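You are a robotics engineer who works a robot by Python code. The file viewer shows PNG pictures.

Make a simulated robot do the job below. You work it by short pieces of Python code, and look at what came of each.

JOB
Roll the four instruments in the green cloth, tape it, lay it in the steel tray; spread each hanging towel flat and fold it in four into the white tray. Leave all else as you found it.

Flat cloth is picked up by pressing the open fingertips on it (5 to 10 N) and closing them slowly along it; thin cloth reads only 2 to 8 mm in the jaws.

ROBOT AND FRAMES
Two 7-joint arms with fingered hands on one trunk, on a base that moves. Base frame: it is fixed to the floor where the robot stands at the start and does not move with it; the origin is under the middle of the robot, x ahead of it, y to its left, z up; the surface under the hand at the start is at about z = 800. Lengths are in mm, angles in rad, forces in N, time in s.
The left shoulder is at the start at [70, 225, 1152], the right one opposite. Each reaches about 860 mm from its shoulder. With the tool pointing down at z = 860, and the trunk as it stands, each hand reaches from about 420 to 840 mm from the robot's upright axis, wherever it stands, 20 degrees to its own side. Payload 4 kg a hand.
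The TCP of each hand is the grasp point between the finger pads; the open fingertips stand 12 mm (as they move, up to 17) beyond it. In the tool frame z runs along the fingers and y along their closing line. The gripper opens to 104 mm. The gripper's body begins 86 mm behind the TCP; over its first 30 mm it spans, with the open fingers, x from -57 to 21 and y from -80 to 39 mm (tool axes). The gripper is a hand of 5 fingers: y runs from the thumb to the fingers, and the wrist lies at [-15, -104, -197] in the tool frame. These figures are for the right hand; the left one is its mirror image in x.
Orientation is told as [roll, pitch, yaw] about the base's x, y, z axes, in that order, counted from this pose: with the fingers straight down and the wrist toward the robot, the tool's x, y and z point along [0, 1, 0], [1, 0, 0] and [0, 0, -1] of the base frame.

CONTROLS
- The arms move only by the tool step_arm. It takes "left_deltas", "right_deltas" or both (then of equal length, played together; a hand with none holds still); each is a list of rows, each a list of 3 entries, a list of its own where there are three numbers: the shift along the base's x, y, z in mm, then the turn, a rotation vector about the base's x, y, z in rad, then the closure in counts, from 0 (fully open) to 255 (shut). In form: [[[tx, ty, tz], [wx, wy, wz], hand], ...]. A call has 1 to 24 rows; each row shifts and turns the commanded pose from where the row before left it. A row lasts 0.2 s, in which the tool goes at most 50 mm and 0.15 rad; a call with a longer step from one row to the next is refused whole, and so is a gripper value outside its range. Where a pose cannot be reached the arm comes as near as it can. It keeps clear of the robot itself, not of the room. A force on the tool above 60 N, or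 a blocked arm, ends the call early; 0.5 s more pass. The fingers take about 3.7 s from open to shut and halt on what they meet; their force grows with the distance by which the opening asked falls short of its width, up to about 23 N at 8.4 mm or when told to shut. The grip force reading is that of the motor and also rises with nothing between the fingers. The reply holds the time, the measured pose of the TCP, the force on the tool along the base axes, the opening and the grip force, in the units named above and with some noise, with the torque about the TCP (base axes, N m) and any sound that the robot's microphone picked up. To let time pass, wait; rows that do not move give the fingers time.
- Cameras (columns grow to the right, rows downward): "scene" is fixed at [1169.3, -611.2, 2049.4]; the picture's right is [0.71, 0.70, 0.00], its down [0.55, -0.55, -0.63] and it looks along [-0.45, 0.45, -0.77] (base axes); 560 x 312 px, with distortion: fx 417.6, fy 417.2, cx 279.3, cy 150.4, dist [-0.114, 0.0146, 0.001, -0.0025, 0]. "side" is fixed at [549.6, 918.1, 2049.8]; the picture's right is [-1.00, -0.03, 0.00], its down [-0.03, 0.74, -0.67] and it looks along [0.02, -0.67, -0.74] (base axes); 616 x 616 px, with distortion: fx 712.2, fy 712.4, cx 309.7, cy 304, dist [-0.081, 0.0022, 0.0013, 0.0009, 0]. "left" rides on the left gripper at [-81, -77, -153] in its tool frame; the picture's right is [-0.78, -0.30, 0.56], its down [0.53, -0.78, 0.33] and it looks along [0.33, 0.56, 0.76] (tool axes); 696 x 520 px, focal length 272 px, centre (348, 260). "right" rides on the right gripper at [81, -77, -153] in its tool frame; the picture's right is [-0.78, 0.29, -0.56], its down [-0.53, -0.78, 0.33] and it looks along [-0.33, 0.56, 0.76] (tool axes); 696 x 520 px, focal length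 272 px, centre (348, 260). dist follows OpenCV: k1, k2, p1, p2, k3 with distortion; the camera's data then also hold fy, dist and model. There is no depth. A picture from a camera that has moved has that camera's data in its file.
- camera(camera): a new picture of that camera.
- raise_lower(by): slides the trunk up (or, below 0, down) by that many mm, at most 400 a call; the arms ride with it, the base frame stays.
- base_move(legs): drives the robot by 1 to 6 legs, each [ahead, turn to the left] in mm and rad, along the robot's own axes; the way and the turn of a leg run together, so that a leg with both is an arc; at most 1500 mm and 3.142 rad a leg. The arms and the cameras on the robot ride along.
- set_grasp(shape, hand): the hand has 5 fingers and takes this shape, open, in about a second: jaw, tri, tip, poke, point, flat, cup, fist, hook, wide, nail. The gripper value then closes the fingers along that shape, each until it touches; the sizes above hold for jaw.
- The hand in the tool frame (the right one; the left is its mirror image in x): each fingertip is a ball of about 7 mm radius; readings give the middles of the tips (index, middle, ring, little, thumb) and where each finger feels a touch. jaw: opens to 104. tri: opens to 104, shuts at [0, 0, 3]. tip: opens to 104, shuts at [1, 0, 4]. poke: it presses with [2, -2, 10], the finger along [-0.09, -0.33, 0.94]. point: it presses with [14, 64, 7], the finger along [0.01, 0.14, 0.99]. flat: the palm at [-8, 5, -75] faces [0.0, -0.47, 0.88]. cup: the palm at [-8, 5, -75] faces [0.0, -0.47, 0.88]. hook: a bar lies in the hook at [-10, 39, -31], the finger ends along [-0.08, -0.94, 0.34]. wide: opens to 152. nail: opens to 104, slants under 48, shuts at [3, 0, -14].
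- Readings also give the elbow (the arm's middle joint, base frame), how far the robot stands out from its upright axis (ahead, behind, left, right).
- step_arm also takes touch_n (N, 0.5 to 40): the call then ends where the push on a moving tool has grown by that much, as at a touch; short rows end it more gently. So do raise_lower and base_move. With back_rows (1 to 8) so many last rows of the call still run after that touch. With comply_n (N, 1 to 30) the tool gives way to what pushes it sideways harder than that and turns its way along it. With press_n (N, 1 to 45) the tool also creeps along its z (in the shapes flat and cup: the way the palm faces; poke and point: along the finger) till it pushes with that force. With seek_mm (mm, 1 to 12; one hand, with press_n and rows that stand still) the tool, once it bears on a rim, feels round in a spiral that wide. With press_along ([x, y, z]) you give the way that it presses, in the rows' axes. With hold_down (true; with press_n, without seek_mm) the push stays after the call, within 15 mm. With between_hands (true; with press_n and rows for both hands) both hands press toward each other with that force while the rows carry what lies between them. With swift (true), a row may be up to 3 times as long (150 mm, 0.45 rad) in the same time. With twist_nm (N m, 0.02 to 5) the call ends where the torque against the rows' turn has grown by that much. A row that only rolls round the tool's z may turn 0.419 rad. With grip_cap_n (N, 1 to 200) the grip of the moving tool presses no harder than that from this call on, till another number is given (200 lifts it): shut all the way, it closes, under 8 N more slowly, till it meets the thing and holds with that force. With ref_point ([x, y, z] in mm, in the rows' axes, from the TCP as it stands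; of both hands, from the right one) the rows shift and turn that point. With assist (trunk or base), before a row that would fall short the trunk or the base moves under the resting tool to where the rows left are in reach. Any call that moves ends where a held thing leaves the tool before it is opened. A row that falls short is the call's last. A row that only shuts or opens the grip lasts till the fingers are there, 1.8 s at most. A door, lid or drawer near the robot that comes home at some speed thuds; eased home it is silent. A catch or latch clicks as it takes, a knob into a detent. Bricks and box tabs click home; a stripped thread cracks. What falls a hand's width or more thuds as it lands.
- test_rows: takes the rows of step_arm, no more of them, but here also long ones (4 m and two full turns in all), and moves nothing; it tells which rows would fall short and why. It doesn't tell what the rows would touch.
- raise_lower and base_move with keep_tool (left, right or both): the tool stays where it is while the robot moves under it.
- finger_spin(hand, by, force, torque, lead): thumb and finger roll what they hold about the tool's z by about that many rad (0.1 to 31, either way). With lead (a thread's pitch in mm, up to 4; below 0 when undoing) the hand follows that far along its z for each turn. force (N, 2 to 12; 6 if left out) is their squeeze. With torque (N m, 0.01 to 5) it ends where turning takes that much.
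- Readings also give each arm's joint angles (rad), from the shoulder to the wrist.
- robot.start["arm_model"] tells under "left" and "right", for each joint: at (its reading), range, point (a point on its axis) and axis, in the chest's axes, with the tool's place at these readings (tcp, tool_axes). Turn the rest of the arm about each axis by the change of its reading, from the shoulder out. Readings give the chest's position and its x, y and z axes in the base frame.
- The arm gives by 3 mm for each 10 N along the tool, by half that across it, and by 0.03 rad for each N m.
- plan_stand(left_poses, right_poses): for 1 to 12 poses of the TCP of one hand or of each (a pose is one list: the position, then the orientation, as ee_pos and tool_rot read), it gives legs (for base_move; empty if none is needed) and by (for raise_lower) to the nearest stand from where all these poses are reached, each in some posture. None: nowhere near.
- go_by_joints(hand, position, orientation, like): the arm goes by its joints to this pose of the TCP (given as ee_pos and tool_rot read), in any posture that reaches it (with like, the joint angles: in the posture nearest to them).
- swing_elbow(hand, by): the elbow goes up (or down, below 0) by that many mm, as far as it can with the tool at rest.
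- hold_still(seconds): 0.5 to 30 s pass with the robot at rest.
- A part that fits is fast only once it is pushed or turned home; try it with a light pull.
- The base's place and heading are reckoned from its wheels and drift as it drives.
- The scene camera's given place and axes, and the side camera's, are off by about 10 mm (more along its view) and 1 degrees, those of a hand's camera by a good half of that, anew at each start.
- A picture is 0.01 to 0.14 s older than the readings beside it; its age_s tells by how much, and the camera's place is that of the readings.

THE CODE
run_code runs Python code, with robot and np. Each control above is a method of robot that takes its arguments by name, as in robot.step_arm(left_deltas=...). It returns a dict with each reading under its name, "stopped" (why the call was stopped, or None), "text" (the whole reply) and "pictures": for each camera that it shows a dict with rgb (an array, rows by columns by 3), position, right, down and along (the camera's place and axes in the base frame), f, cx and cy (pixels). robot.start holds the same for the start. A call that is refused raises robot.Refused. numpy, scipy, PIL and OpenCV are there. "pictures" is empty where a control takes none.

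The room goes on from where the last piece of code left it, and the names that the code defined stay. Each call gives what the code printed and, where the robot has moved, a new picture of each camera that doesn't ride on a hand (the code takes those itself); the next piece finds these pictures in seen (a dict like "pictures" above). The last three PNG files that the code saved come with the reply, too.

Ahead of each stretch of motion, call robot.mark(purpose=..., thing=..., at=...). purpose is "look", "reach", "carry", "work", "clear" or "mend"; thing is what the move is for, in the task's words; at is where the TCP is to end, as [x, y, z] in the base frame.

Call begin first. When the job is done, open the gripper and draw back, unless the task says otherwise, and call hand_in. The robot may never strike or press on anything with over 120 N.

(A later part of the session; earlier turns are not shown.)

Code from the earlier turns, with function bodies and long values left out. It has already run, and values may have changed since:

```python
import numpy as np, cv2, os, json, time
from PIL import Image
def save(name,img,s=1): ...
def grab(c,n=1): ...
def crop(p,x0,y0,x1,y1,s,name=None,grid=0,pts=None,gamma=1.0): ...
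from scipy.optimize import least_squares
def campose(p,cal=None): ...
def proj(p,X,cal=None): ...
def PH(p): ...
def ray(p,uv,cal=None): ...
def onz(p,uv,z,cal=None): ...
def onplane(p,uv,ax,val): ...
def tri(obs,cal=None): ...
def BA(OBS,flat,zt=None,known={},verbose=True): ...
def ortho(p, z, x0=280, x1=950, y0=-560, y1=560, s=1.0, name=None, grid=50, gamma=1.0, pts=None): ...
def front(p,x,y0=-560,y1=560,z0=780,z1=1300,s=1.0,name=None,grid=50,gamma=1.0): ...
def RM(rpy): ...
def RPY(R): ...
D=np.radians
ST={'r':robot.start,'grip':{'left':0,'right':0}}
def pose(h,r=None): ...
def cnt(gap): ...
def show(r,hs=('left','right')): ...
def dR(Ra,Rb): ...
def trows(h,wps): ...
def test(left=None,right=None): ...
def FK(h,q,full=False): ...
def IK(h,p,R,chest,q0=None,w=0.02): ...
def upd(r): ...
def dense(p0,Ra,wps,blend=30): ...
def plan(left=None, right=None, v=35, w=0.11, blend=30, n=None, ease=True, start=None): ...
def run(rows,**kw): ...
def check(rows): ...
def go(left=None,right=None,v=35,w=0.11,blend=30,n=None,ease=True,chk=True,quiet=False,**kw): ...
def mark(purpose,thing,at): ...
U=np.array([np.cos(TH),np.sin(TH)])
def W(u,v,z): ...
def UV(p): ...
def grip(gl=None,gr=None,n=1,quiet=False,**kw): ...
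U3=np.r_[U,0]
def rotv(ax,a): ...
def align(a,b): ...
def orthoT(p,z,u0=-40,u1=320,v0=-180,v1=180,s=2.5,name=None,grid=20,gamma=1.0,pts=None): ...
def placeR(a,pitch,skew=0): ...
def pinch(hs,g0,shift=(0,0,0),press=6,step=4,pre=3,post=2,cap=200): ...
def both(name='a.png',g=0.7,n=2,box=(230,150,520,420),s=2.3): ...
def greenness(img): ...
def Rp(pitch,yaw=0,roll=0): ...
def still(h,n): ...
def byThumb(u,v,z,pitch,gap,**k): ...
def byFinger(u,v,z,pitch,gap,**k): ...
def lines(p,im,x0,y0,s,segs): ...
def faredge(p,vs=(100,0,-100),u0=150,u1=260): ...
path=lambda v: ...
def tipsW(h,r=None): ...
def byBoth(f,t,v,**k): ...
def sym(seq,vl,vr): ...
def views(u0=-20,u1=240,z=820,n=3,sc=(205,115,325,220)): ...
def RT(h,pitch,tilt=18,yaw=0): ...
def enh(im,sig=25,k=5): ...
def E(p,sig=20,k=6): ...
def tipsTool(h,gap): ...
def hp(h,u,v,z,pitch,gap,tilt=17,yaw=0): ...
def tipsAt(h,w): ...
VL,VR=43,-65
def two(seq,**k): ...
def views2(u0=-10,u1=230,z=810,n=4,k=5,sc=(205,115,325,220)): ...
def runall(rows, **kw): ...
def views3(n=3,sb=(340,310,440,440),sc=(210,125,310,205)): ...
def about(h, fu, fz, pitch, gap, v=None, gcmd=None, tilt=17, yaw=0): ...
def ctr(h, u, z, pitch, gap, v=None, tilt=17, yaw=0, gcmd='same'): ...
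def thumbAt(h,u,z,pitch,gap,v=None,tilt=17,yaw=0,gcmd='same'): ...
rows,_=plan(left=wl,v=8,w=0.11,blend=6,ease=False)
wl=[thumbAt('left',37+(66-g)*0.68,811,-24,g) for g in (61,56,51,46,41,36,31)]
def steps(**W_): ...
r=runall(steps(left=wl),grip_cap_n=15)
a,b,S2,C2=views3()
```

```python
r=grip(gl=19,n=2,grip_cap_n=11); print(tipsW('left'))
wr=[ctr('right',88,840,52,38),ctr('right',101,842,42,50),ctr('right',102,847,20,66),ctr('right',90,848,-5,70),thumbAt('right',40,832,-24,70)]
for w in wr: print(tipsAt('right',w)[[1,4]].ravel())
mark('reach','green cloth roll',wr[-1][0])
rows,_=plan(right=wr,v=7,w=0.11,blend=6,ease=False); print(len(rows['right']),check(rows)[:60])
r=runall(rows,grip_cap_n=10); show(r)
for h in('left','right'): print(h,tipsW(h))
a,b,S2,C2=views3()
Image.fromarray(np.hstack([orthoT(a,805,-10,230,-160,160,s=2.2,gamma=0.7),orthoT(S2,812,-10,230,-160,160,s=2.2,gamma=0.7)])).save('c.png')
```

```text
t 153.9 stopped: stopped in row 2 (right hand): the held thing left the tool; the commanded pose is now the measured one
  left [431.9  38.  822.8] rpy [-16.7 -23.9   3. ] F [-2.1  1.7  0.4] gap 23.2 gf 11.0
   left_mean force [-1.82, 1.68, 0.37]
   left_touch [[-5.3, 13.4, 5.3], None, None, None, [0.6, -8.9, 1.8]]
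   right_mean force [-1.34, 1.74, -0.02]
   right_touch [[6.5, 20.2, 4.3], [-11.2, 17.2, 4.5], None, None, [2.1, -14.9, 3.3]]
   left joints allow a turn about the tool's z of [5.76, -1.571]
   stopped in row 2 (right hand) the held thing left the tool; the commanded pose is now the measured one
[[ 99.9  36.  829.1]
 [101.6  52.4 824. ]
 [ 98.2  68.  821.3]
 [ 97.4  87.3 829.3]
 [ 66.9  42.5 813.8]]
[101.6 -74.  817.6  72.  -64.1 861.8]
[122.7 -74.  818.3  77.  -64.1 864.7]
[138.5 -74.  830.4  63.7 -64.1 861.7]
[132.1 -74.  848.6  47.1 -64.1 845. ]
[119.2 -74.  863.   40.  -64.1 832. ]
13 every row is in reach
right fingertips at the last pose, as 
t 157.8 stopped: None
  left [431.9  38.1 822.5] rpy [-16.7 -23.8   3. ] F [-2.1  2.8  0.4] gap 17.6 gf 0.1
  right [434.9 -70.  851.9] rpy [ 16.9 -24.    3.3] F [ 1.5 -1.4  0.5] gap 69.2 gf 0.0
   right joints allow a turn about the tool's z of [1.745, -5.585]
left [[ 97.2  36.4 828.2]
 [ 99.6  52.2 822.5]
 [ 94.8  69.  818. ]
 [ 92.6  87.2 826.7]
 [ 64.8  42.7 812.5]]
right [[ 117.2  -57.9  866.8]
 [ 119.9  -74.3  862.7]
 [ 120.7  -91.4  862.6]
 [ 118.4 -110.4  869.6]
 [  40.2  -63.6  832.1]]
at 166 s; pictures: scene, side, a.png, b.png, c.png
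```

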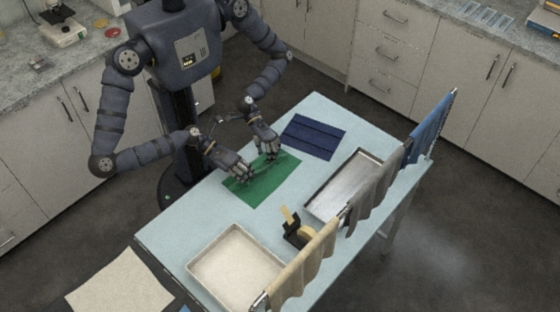

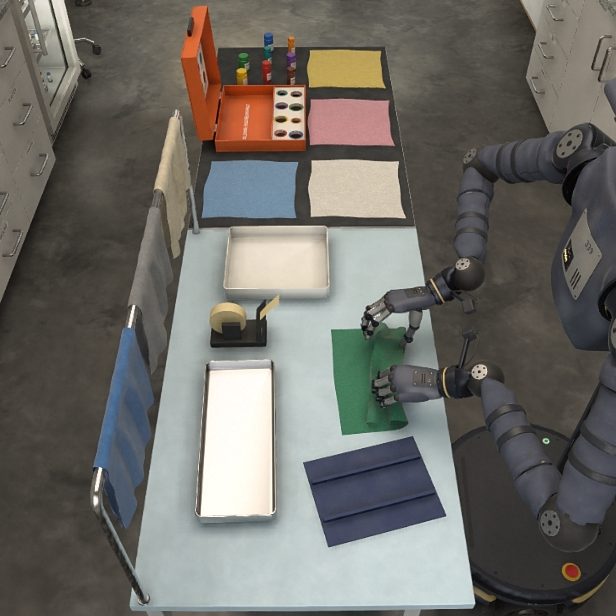

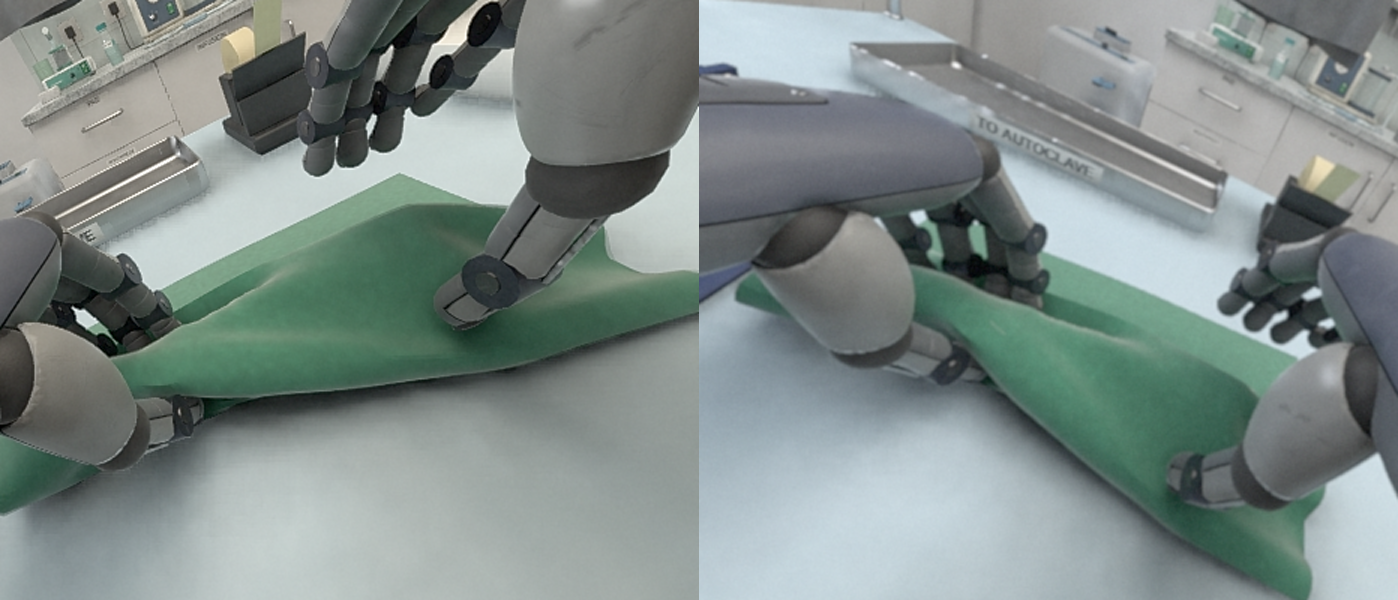

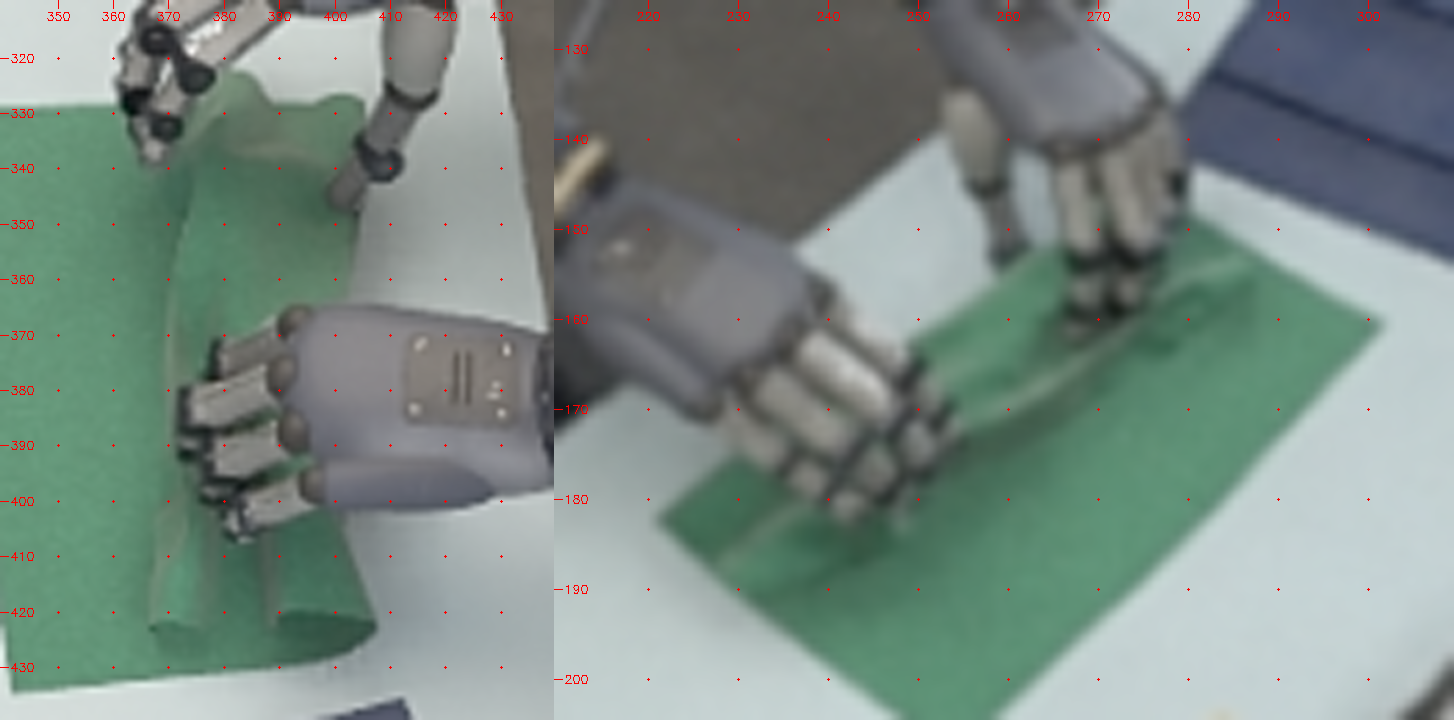

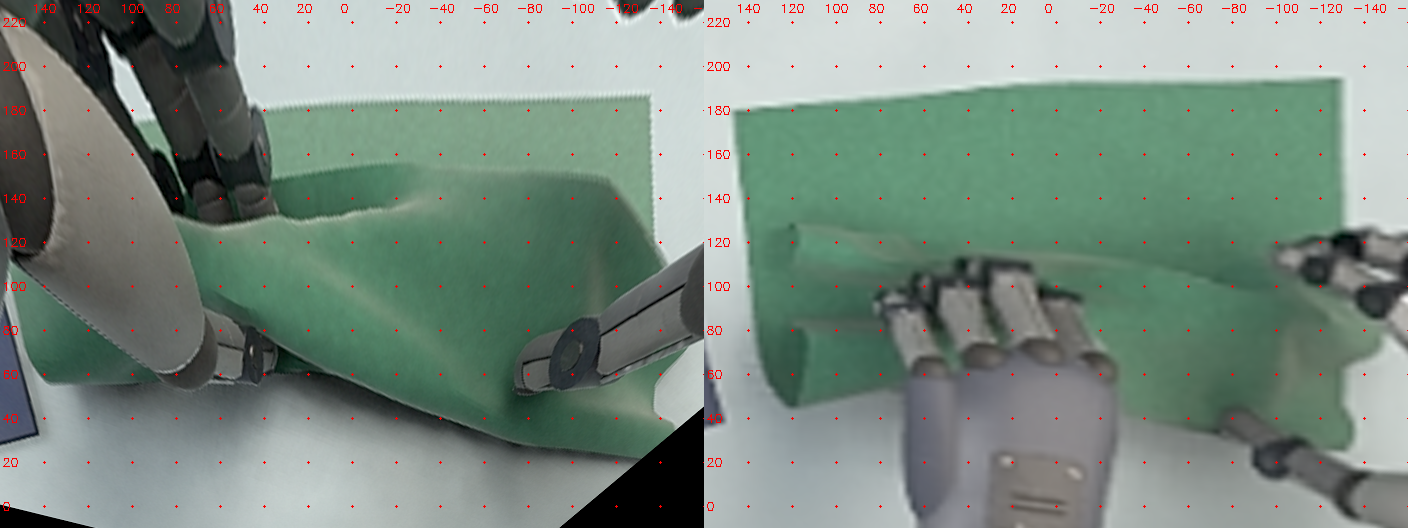

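```python
from scipy.optimize import brentq
def span(h,tu,tz,fu,fz,v,tilt=17,yaw=0,fi=2):
    # thumb centre at (tu,tz), finger fi centre at (fu,fz)
    def res(x):
        t=tipsAt(h,thumbAt(h,tu,tz,x[0],x[1],v,tilt,yaw)); return [t[fi,0]-fu,t[fi,2]-fz]
    x=least_squares(res,[0,50]).x
    return thumbAt(h,tu,tz,x[0],max(x[1],0),v,tilt,yaw)
wr=[span('right',20,830,124,850,VR),span('right',16,818,125,820,VR),span('right',16,811,125,810,VR)]
for w in wr: print(w[2],tipsAt('right',w)[[0,1,2,4]].ravel())
mark('mend','green cloth roll',wr[-1][0])
rows,_=plan(right=wr,v=7,w=0.1,blend=6,ease=False)
r=runall(rows); show(r,['right']); print(tipsW('right'))
wr=[span('right',u,811,125,810,VR) for u in (21,26,31,36,41,46,51,55)]
mark('work','green cloth roll',wr[-1][0])
r=runall(steps(right=wr),grip_cap_n=10); show(r)
for h in('left','right'): print(h,tipsW(h))
a,b,S2,C2=views3()
Image.fromarray(np.hstack([orthoT(a,805,-10,230,-160,160,s=2.2,gamma=0.7),orthoT(S2,812,-10,230,-160,160,s=2.2,gamma=0.7)])).save('c.png')
```

```text
89.78071237978362 [121.6 -58.1 855.5 122.7 -74.  851.  124.  -91.2 850.   20.  -64.1 830. ]
92.8970114905639 [123.6 -58.1 825.9 123.9 -74.  821.2 125.  -91.2 820.   16.  -64.1 818. ]
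92.88323613658193 [123.8 -58.1 815.9 124.  -74.  811.2 125.  -91.2 810.   16.  -64.1 811. ]
t 168.0 stopped: None
  right [426.9 -70.6 816.8] rpy [16.9 -2.2  2.7] F [-1.1  2.1  2.2] gap 93.6 gf 0.2
   right joints allow a turn about the tool's z of [1.745, -5.934]
[[ 123.7  -58.5  817. ]
 [ 123.6  -74.8  811.8]
 [ 125.1  -91.9  810. ]
 [ 123.1 -111.2  822.4]
 [  17.2  -63.8  812.5]]
t 170.4 stopped: None
  left [431.7  37.9 823.1] rpy [-16.8 -23.9   3.1] F [-2.2  2.7  0.9] gap 17.6 gf 0.3
  right [446.3 -69.8 815.9] rpy [17.1 -3.4  3.3] F [0.6 1.5 2.2] gap 38.8 gf 2.4
   right_touch [None, None, [-31.0, 21.9, 8.5], None, None]
   right joints allow a turn about the tool's z of [1.92, -5.934]
left [[ 98.8  36.  829.4]
 [ 98.2  52.4 823.8]
 [ 93.6  68.6 819.5]
 [ 92.3  87.1 827.2]
 [ 64.6  42.5 813.1]]
right [[ 115.4  -58.9  816. ]
 [ 117.3  -75.2  811.4]
 [ 112.8  -91.2  809.4]
 [ 115.1 -109.7  816.5]
 [  63.3  -64.5  812.1]]
at 171 s; pictures: scene, side, a.png, b.png, c.png
```

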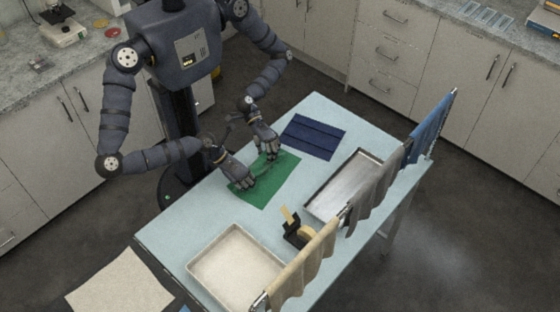

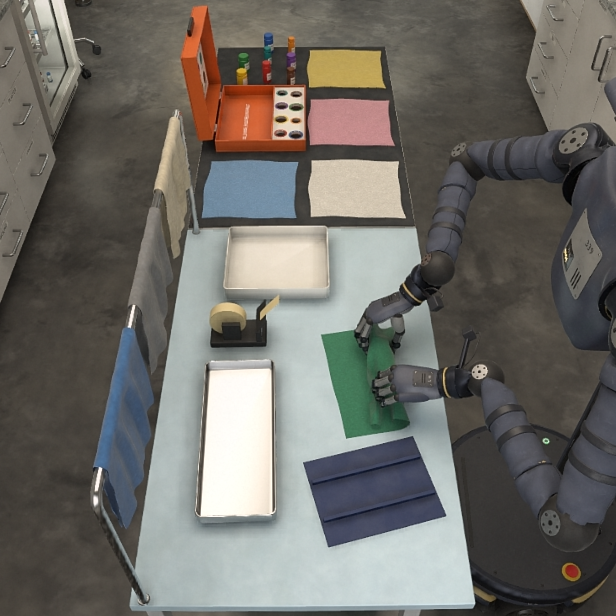

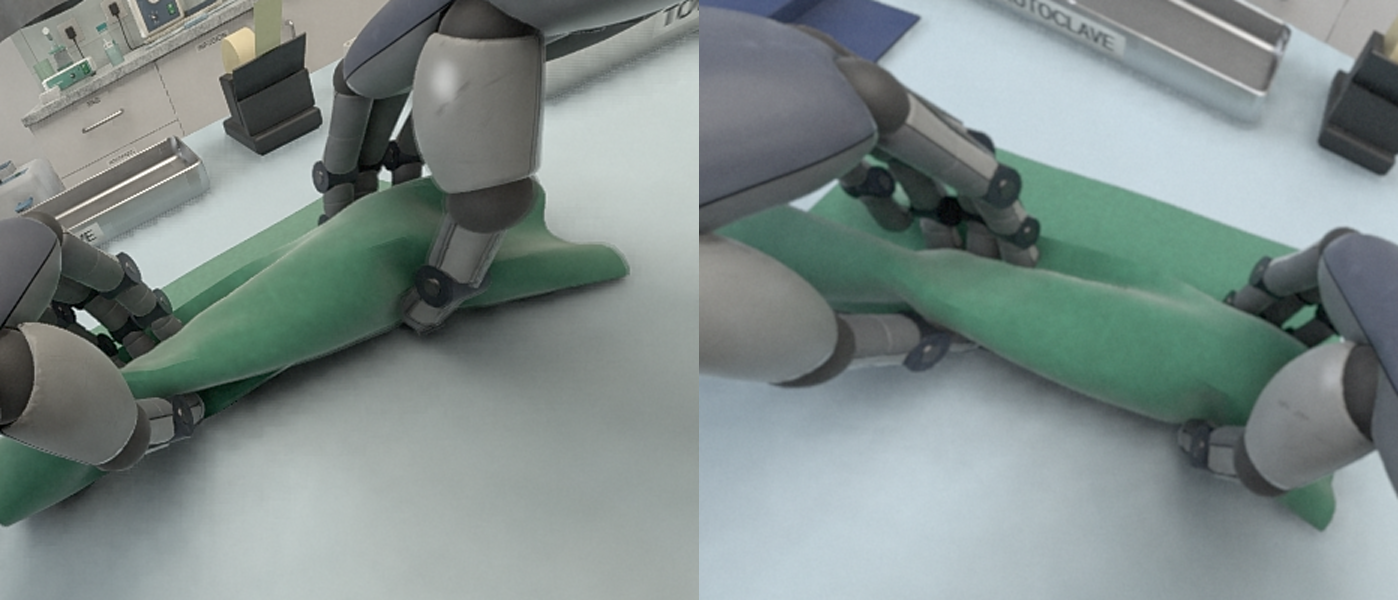

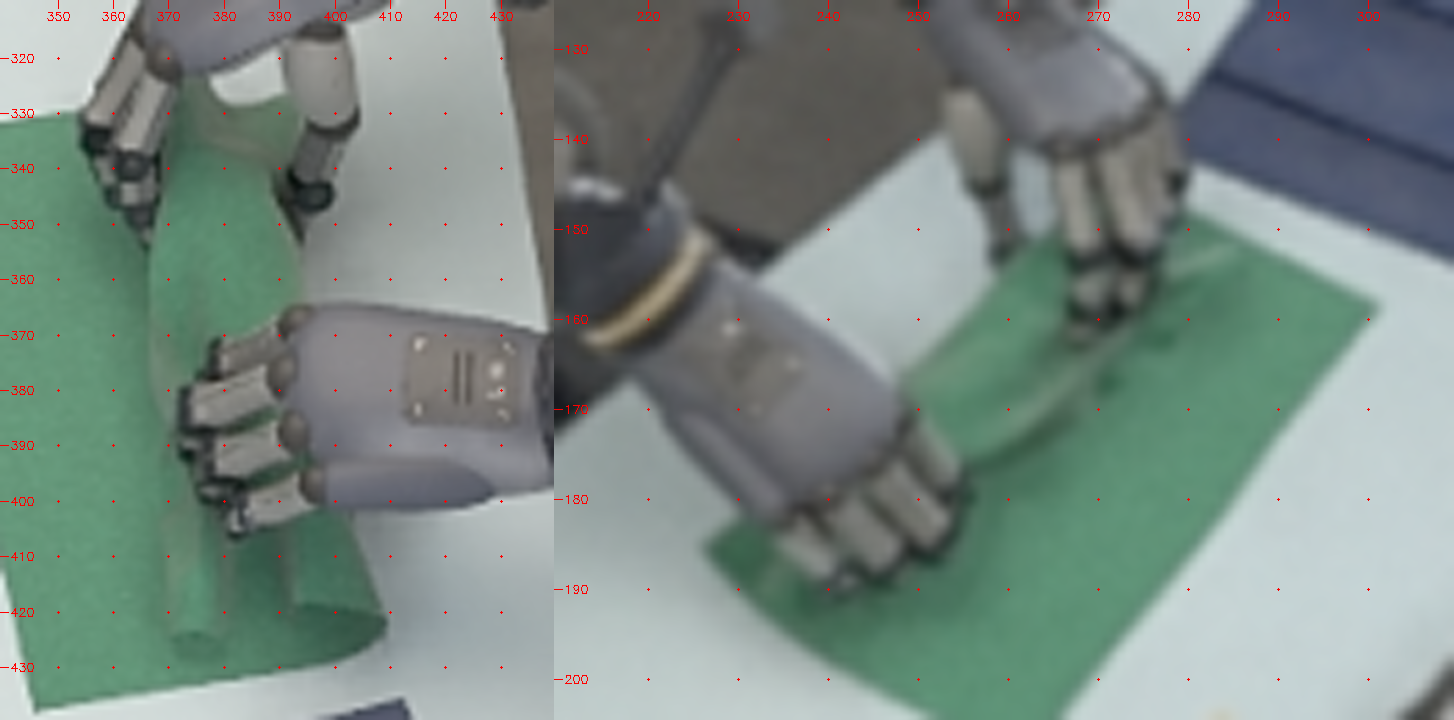

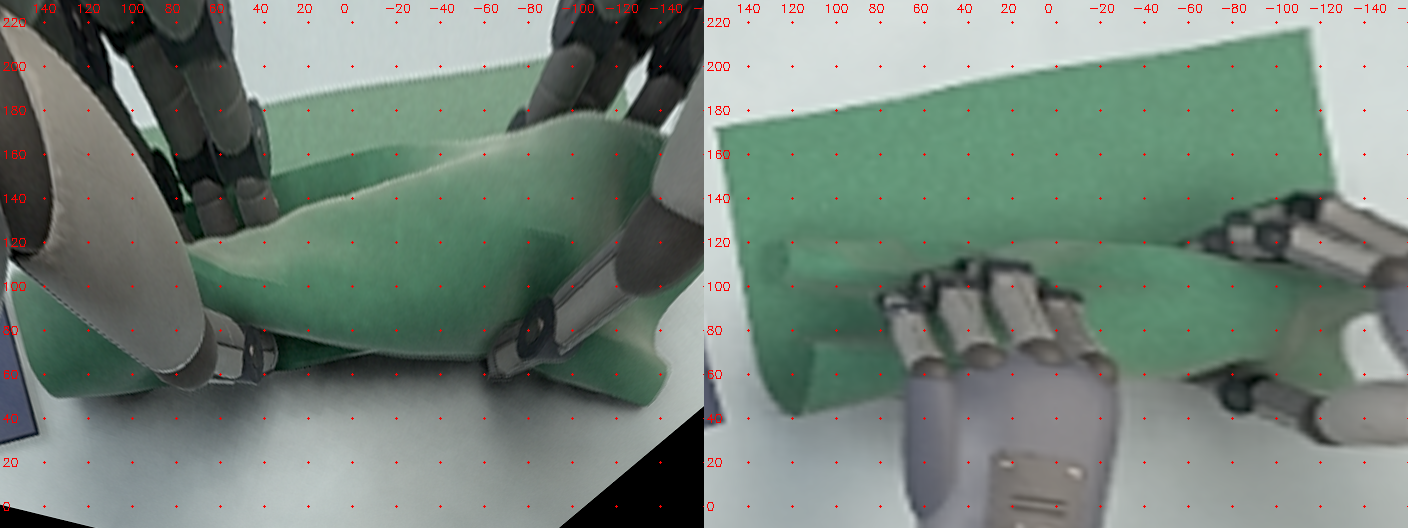

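```python
YC=9
p,R=pose('right')
wr=[(W(93,VR,819),R,52),(W(96,VR,862),RT('right',0,12,3),56),(W(160,-62,866),RT('right',1,3,YC),54),(W(173,-58,836),RT('right',1,0,YC),54)]
mark('reach','green cloth tail',W(173,-58,813))
rows,_=plan(right=wr,v=14,w=0.1,blend=10); rows['right']=[[[0,0,0],[0,0,0],cnt(52)]]*2+rows['right']; print(check(rows)[:60])
r=runall(rows); show(r)
a,b,S2,C2=views3(sb=(310,310,440,440),sc=(210,125,310,215))
Image.fromarray(np.hstack([orthoT(b,802.5,0,250,-160,160,s=2.2,gamma=0.7),orthoT(S2,802.5,0,250,-160,160,s=2.2,gamma=0.7)])).save('c.png')
```

```text
every row is in reach
right fingertips at the last pose, as 
t 175.0 stopped: None
  left [431.9  38.  822.8] rpy [-16.7 -23.8   3. ] F [-1.8  1.7  0.1] gap 17.6 gf 0.5
  right [528.9 -57.4 835.4] rpy [ 0.2  1.  12.1] F [-1.  -2.7  2.5] gap 54.4 gf 0.0
   right joints allow a turn about the tool's z of [2.269, -0.873]
at 175 s; pictures: scene, side, a.png, b.png, c.png
```

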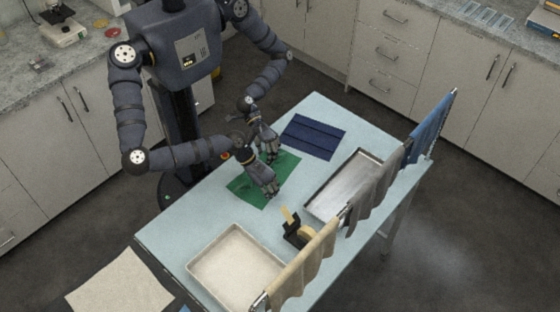

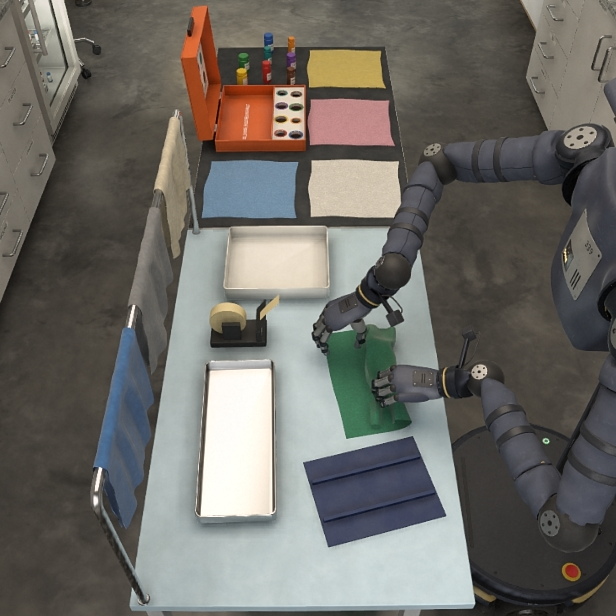

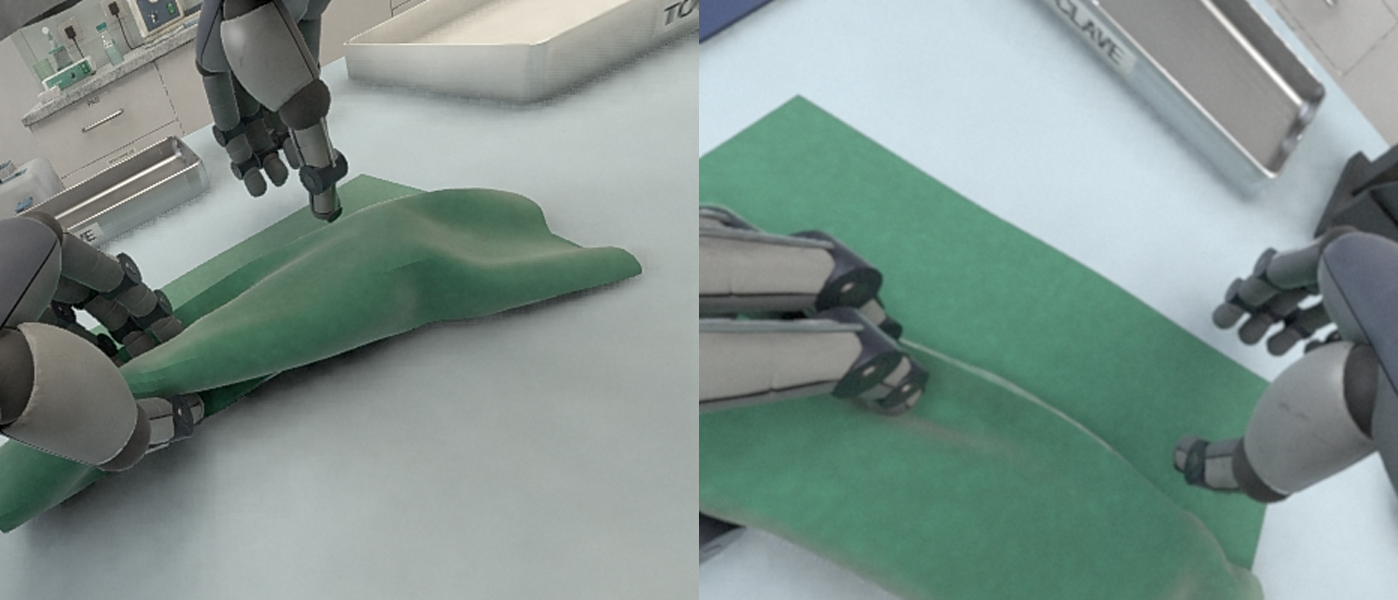

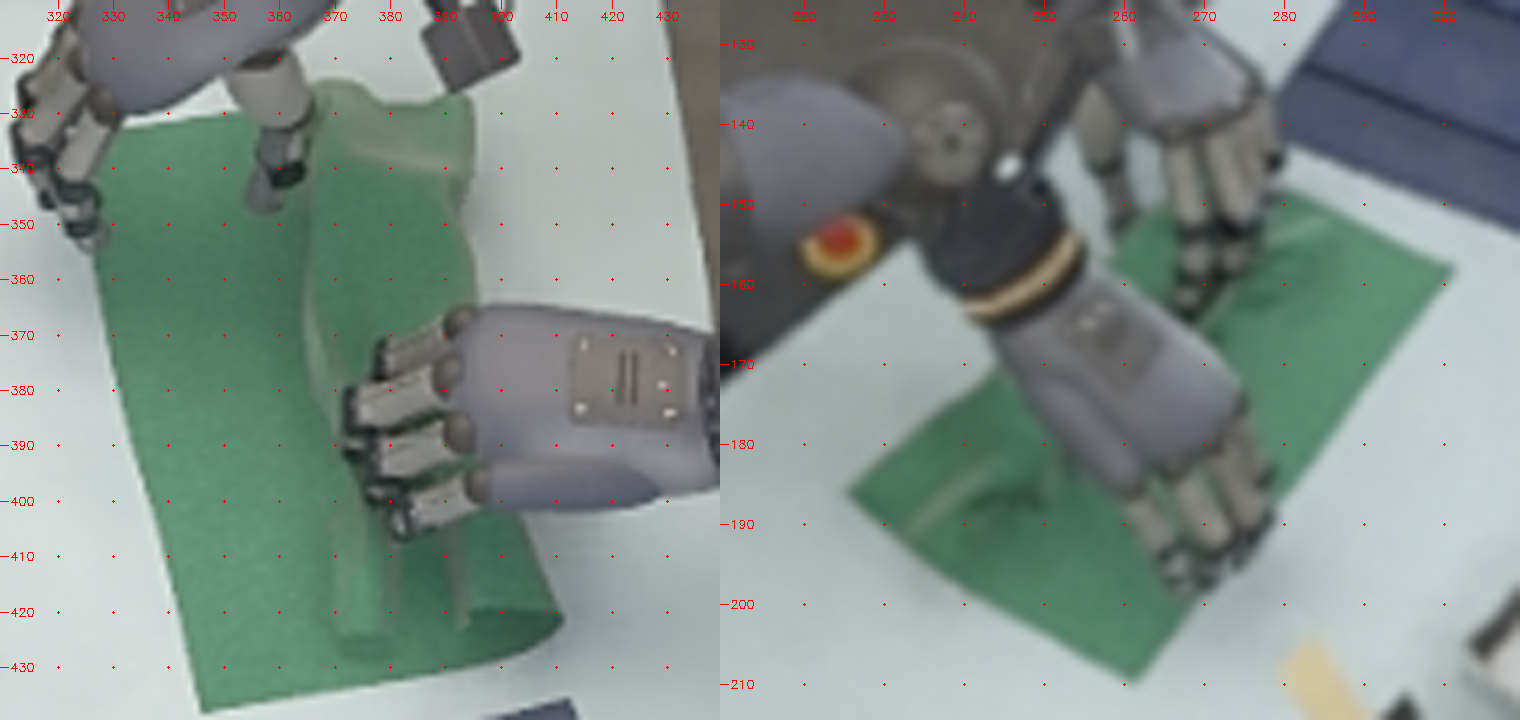

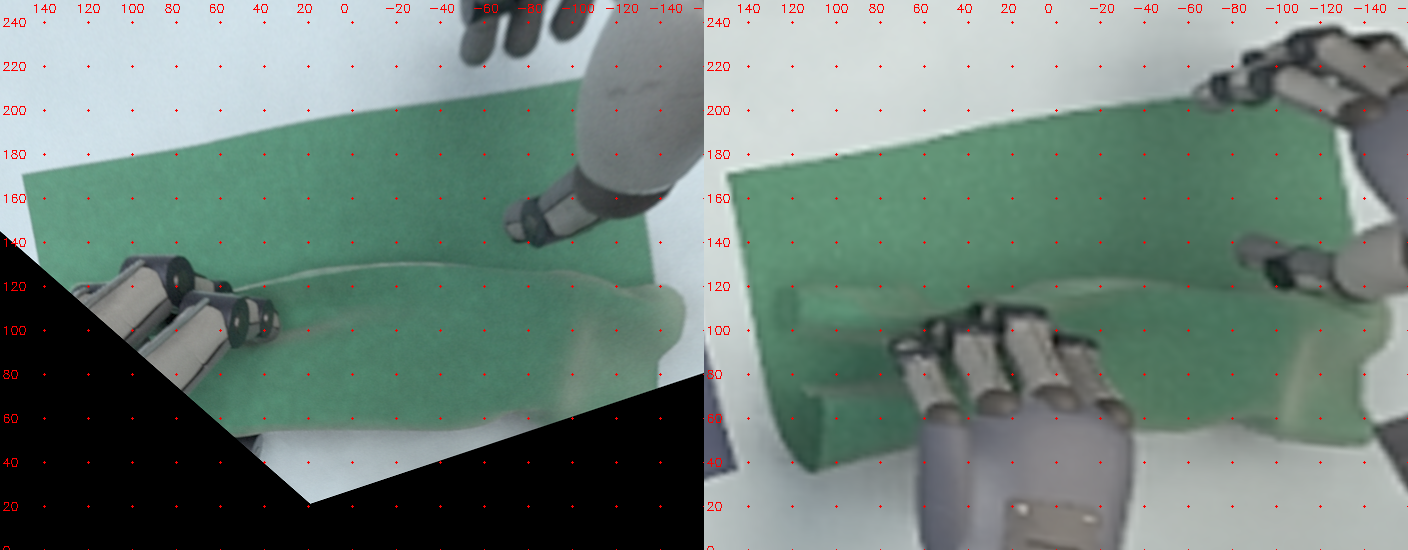

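```python
r=go(right=[(W(170,-58.5,816),RT('right',1.2,0,YC),54)],v=9)
mark('work','green cloth tail',W(165,-58,812))
r=run({'right':still('right',5)},press_n=9); show(r,['right']); print(tipsW('right'))
d=rotv([0,0,1],D(YC))@U3
gs=list(range(cnt(54)+9,255,9))+[255]
rows={'right':[[(-d*0.7).tolist(),[0,0,0],g] for g in gs]+[[[0,0,0],[0,0,0],255]]}
r=runall(rows,press_n=8,grip_cap_n=14); show(r); print(tipsW('right'))
a,b,S2,C2=views3(sb=(310,310,440,440),sc=(210,125,310,215))
```

```text
t 176.2 stopped: None
  right [526.3 -58.6 816.2] rpy [ 0.2  1.  12.1] F [-0.1 -2.1  0.9] gap 54.4 gf 0.1
   right joints allow a turn about the tool's z of [2.269, -0.873]
t 177.7 stopped: None
  right [527.4 -58.4 812.2] rpy [ 0.   0.4 12.1] F [ 0.3 -1.9  9.5] gap 53.8 gf 0.0
   left_mean force [-2.26, 1.43, 0.04]
   right_mean force [0.39, -1.89, 6.3]
   right_touch [[10.2, 34.7, 11.4], [-7.7, 32.1, 12.4], None, None, None]
   right joints allow a turn about the tool's z of [2.443, -0.873]
[[203.  -47.5 808. ]
 [206.1 -64.2 807.9]
 [210.8 -79.1 812.4]
 [212.7 -94.5 824.5]
 [137.2 -63.6 810. ]]
t 181.7 stopped: None
  left [431.4  38.1 822.9] rpy [-16.7 -23.9   3. ] F [-3.4  1.4 -1. ] gap 17.6 gf 0.7
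  right [516.9 -59.6 810.7] rpy [ 0.1  0.7 12.1] F [ 3.9 -1.3  7.5] gap 6.8 gf 13.9
   right_touch [[7.4, 5.4, 4.9], None, None, None, None]
   right joints allow a turn about the tool's z of [2.269, -0.873]
[[ 167.2  -51.7  808.4]
 [ 170.2  -68.2  809.1]
 [ 171.   -84.2  810.6]
 [ 175.8 -100.   822.7]
 [ 162.3  -59.6  813.2]]
at 182 s; pictures: scene, side, a.png, b.png
```

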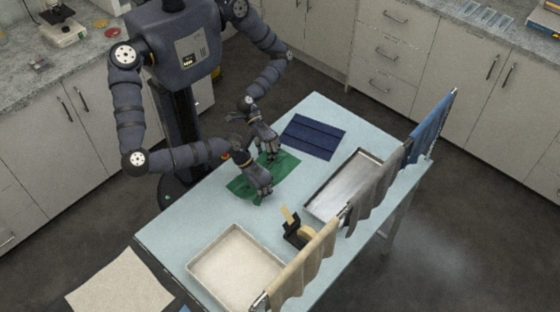

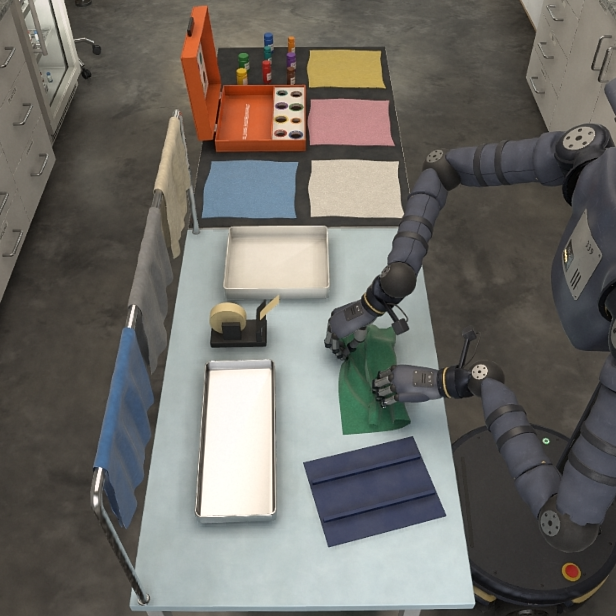

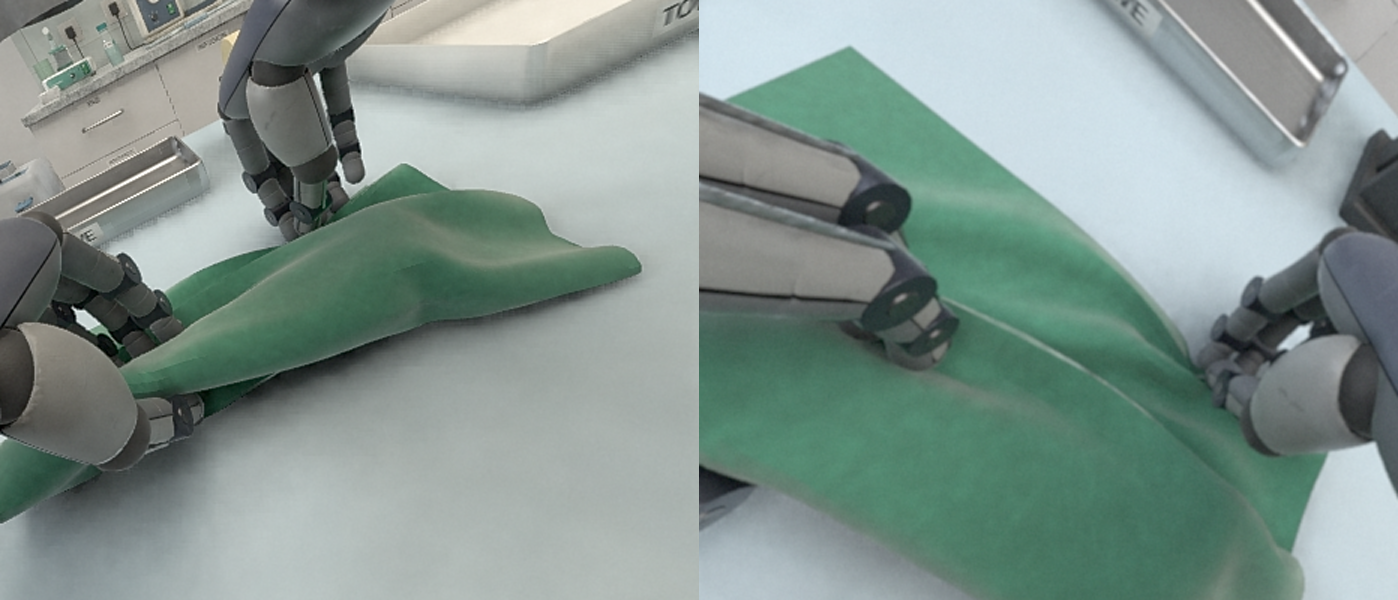

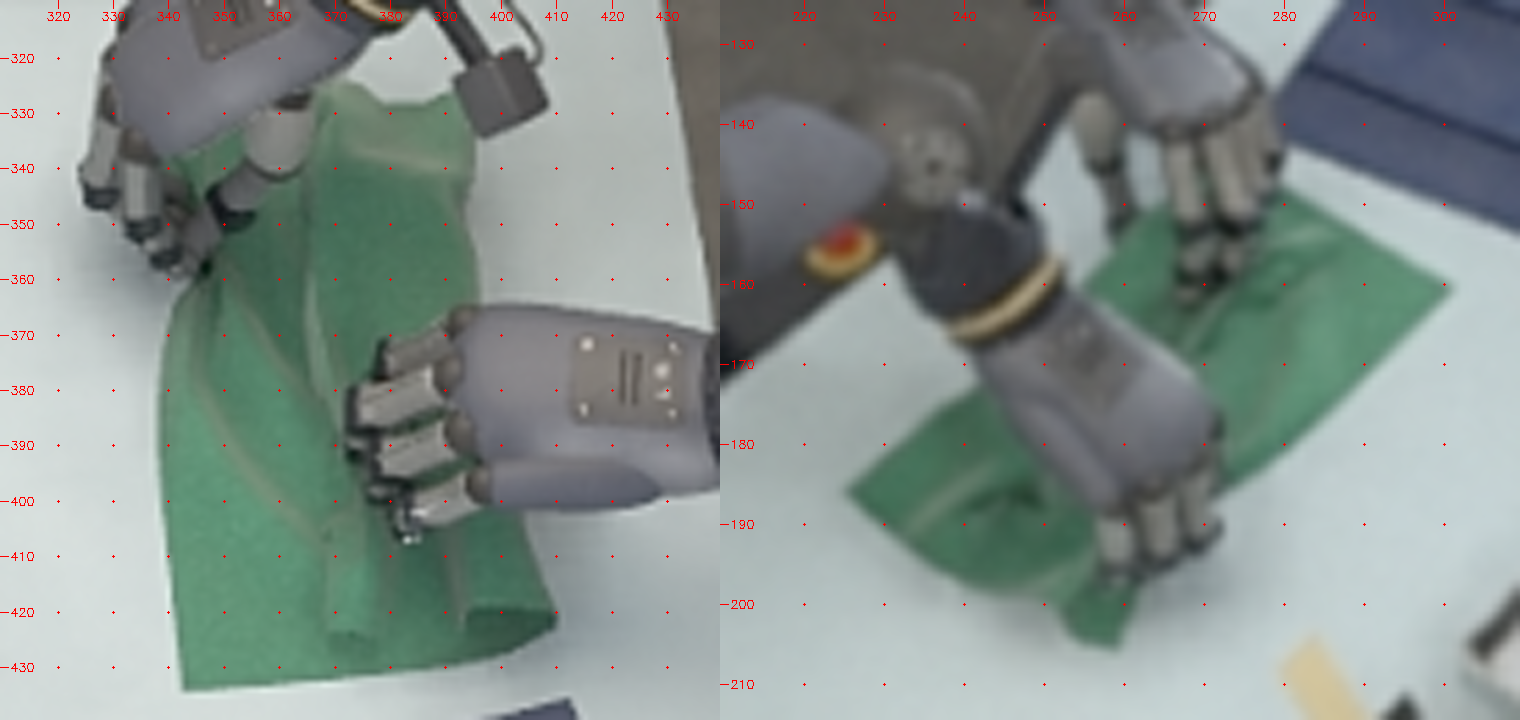

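```python
crop(b,290,250,420,370,7,'c.png',10,gamma=0.6)
mark('work','green cloth tail',W(150,-60,835))
rows,_=plan(right=[(W(159,-60,820),None),(W(155,-60,833),None)],v=6,blend=3)
r=runall(rows); show(r); print(tipsW('right'))
a,b,S2,C2=views3(sb=(310,310,440,440),sc=(210,125,310,215))
```

```text
t 183.2 stopped: None
  left [431.8  38.1 822.9] rpy [-16.7 -23.8   3. ] F [-3.4  1.5 -1. ] gap 17.6 gf 0.4
  right [510.  -61.9 829.1] rpy [-0.1  1.1 12.1] F [-0.3 -0.6  0.6] gap 6.6 gf 14.0
   right joints allow a turn about the tool's z of [2.094, -0.873]
[[ 159.   -54.3  826.7]
 [ 163.2  -70.1  827.5]
 [ 164.   -86.2  829. ]
 [ 168.8 -101.9  841.2]
 [ 156.7  -62.3  830.7]]
at 183 s; pictures: scene, side, c.png, a.png, b.png
```

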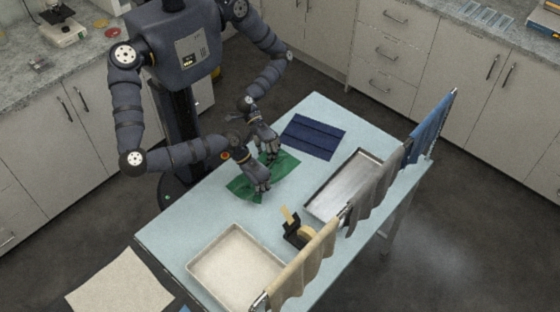

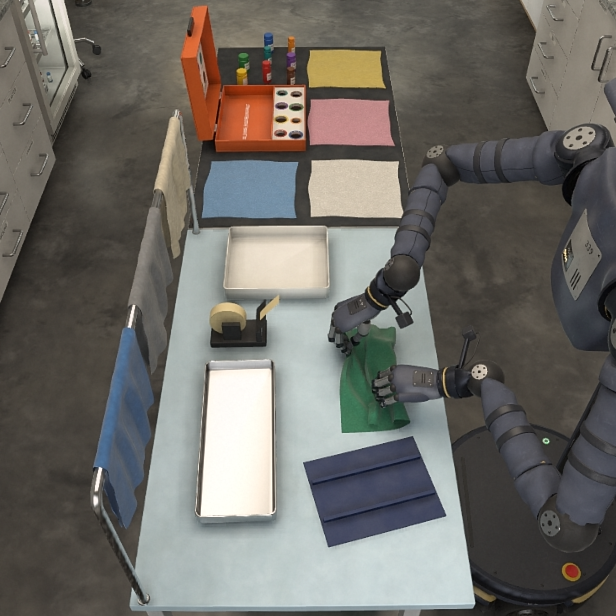

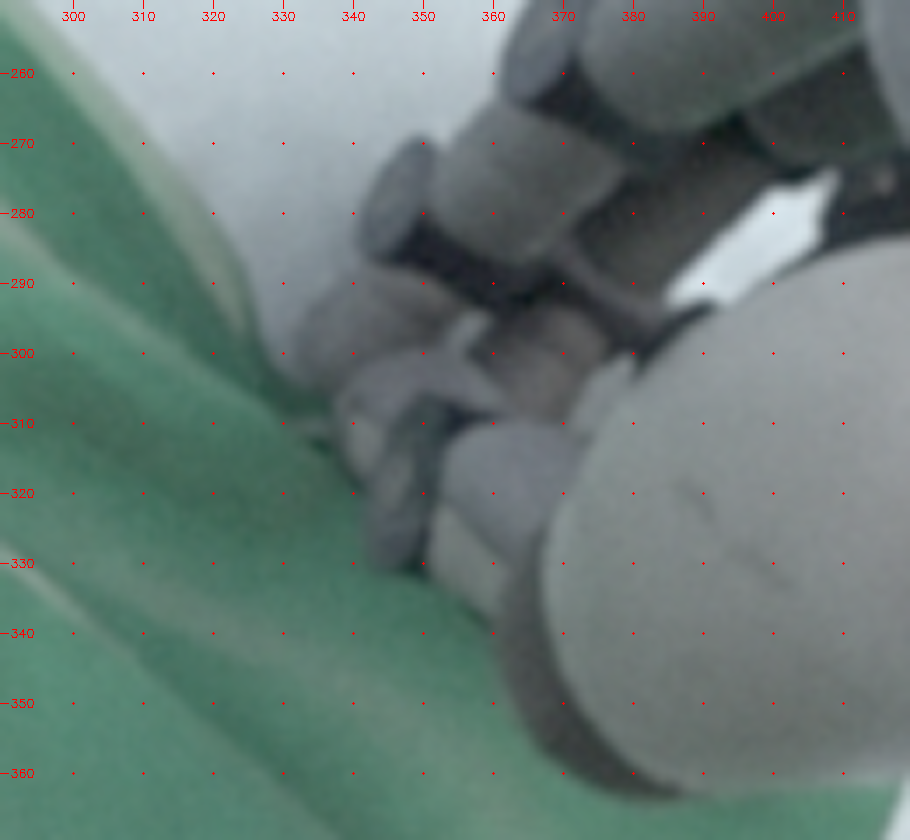

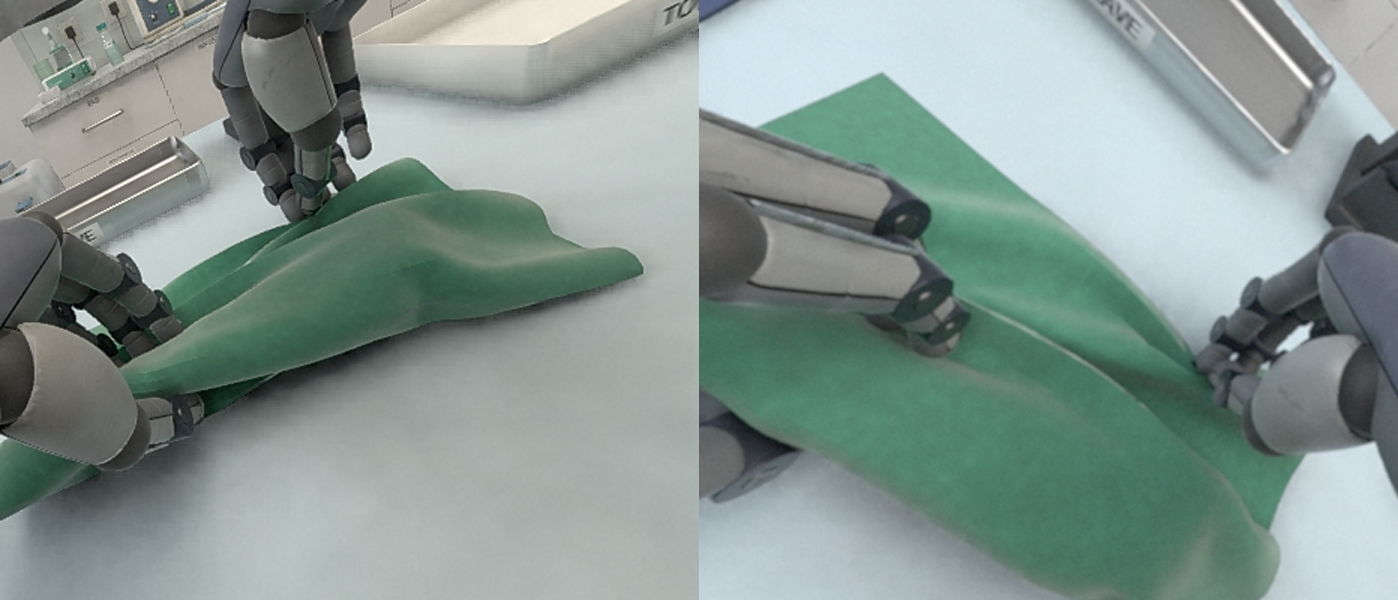

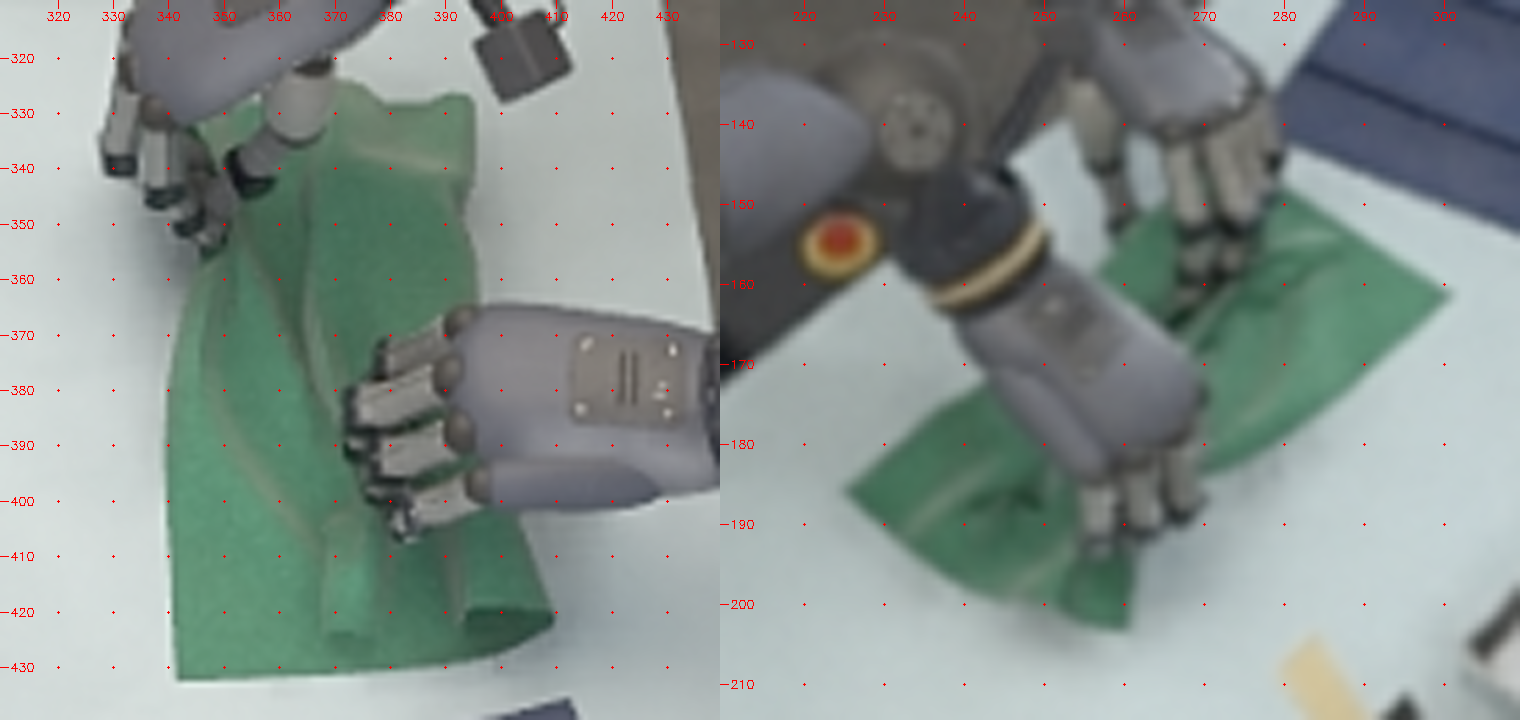

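```python
p,R=pose('left')
mark('work','green cloth tail',W(156,-64,868))
wl=[(p+[0,0,2],R,40),(p+[-2,2,40],RT('left',-12,12),44),(W(135,95,880),RT('left',10,4,3),50)]
wr=[(W(157,-60,838),None),(W(158,-62,852),RT('right',-6,3,YC)),(W(157,-64,868),RT('right',-12,6,YC))]
rows,_=plan(left=wl,right=wr,v=12,w=0.1,blend=10)
rows['left']=[[[0,0,0],[0,0,0],cnt(40)]]*2+rows['left']; rows['right']=still('right',2)+rows['right']; print(check(rows)[:60])
r=runall(rows); show(r)
a,b,S2,C2=views3(sb=(310,310,440,440),sc=(210,125,310,215))
Image.fromarray(np.hstack([orthoT(a,802.5,0,250,-160,160,s=2.2,gamma=0.7),orthoT(C2,802.5,0,250,-160,160,s=2.2,gamma=0.7)])).save('c.png')
for p in (a,b): print(UV(campose(p)[0]))
```

```text
every row is in reach
left fingertips at the last pose, as n
  * stopped in row 14 (right hand): the held thing left the tool; the commanded pose is now the measured one
t 187.4 stopped: stopped in row 14 (right hand): the held thing left the tool; the commanded pose is now the measured one
  left [482.5  92.8 880. ] rpy [-4.   9.8  6.2] F [-0.9  1.1  1.1] gap 47.4 gf 0.1
  right [513.3 -65.4 868.1] rpy [  6.  -11.6  12. ] F [ 1.  -0.6  0.4] gap 2.0 gf 0.0
   left joints allow a turn about the tool's z of [4.014, -0.524]
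   right joints allow a turn about the tool's z of [1.92, -1.222]
   stopped in row 14 (right hand) the held thing left the tool; the commanded pose is now the measured one
[  86.9   18.8 1049.8]
[  40.2  -16.3 1018. ]
at 187 s; pictures: scene, side, a.png, b.png, c.png
```

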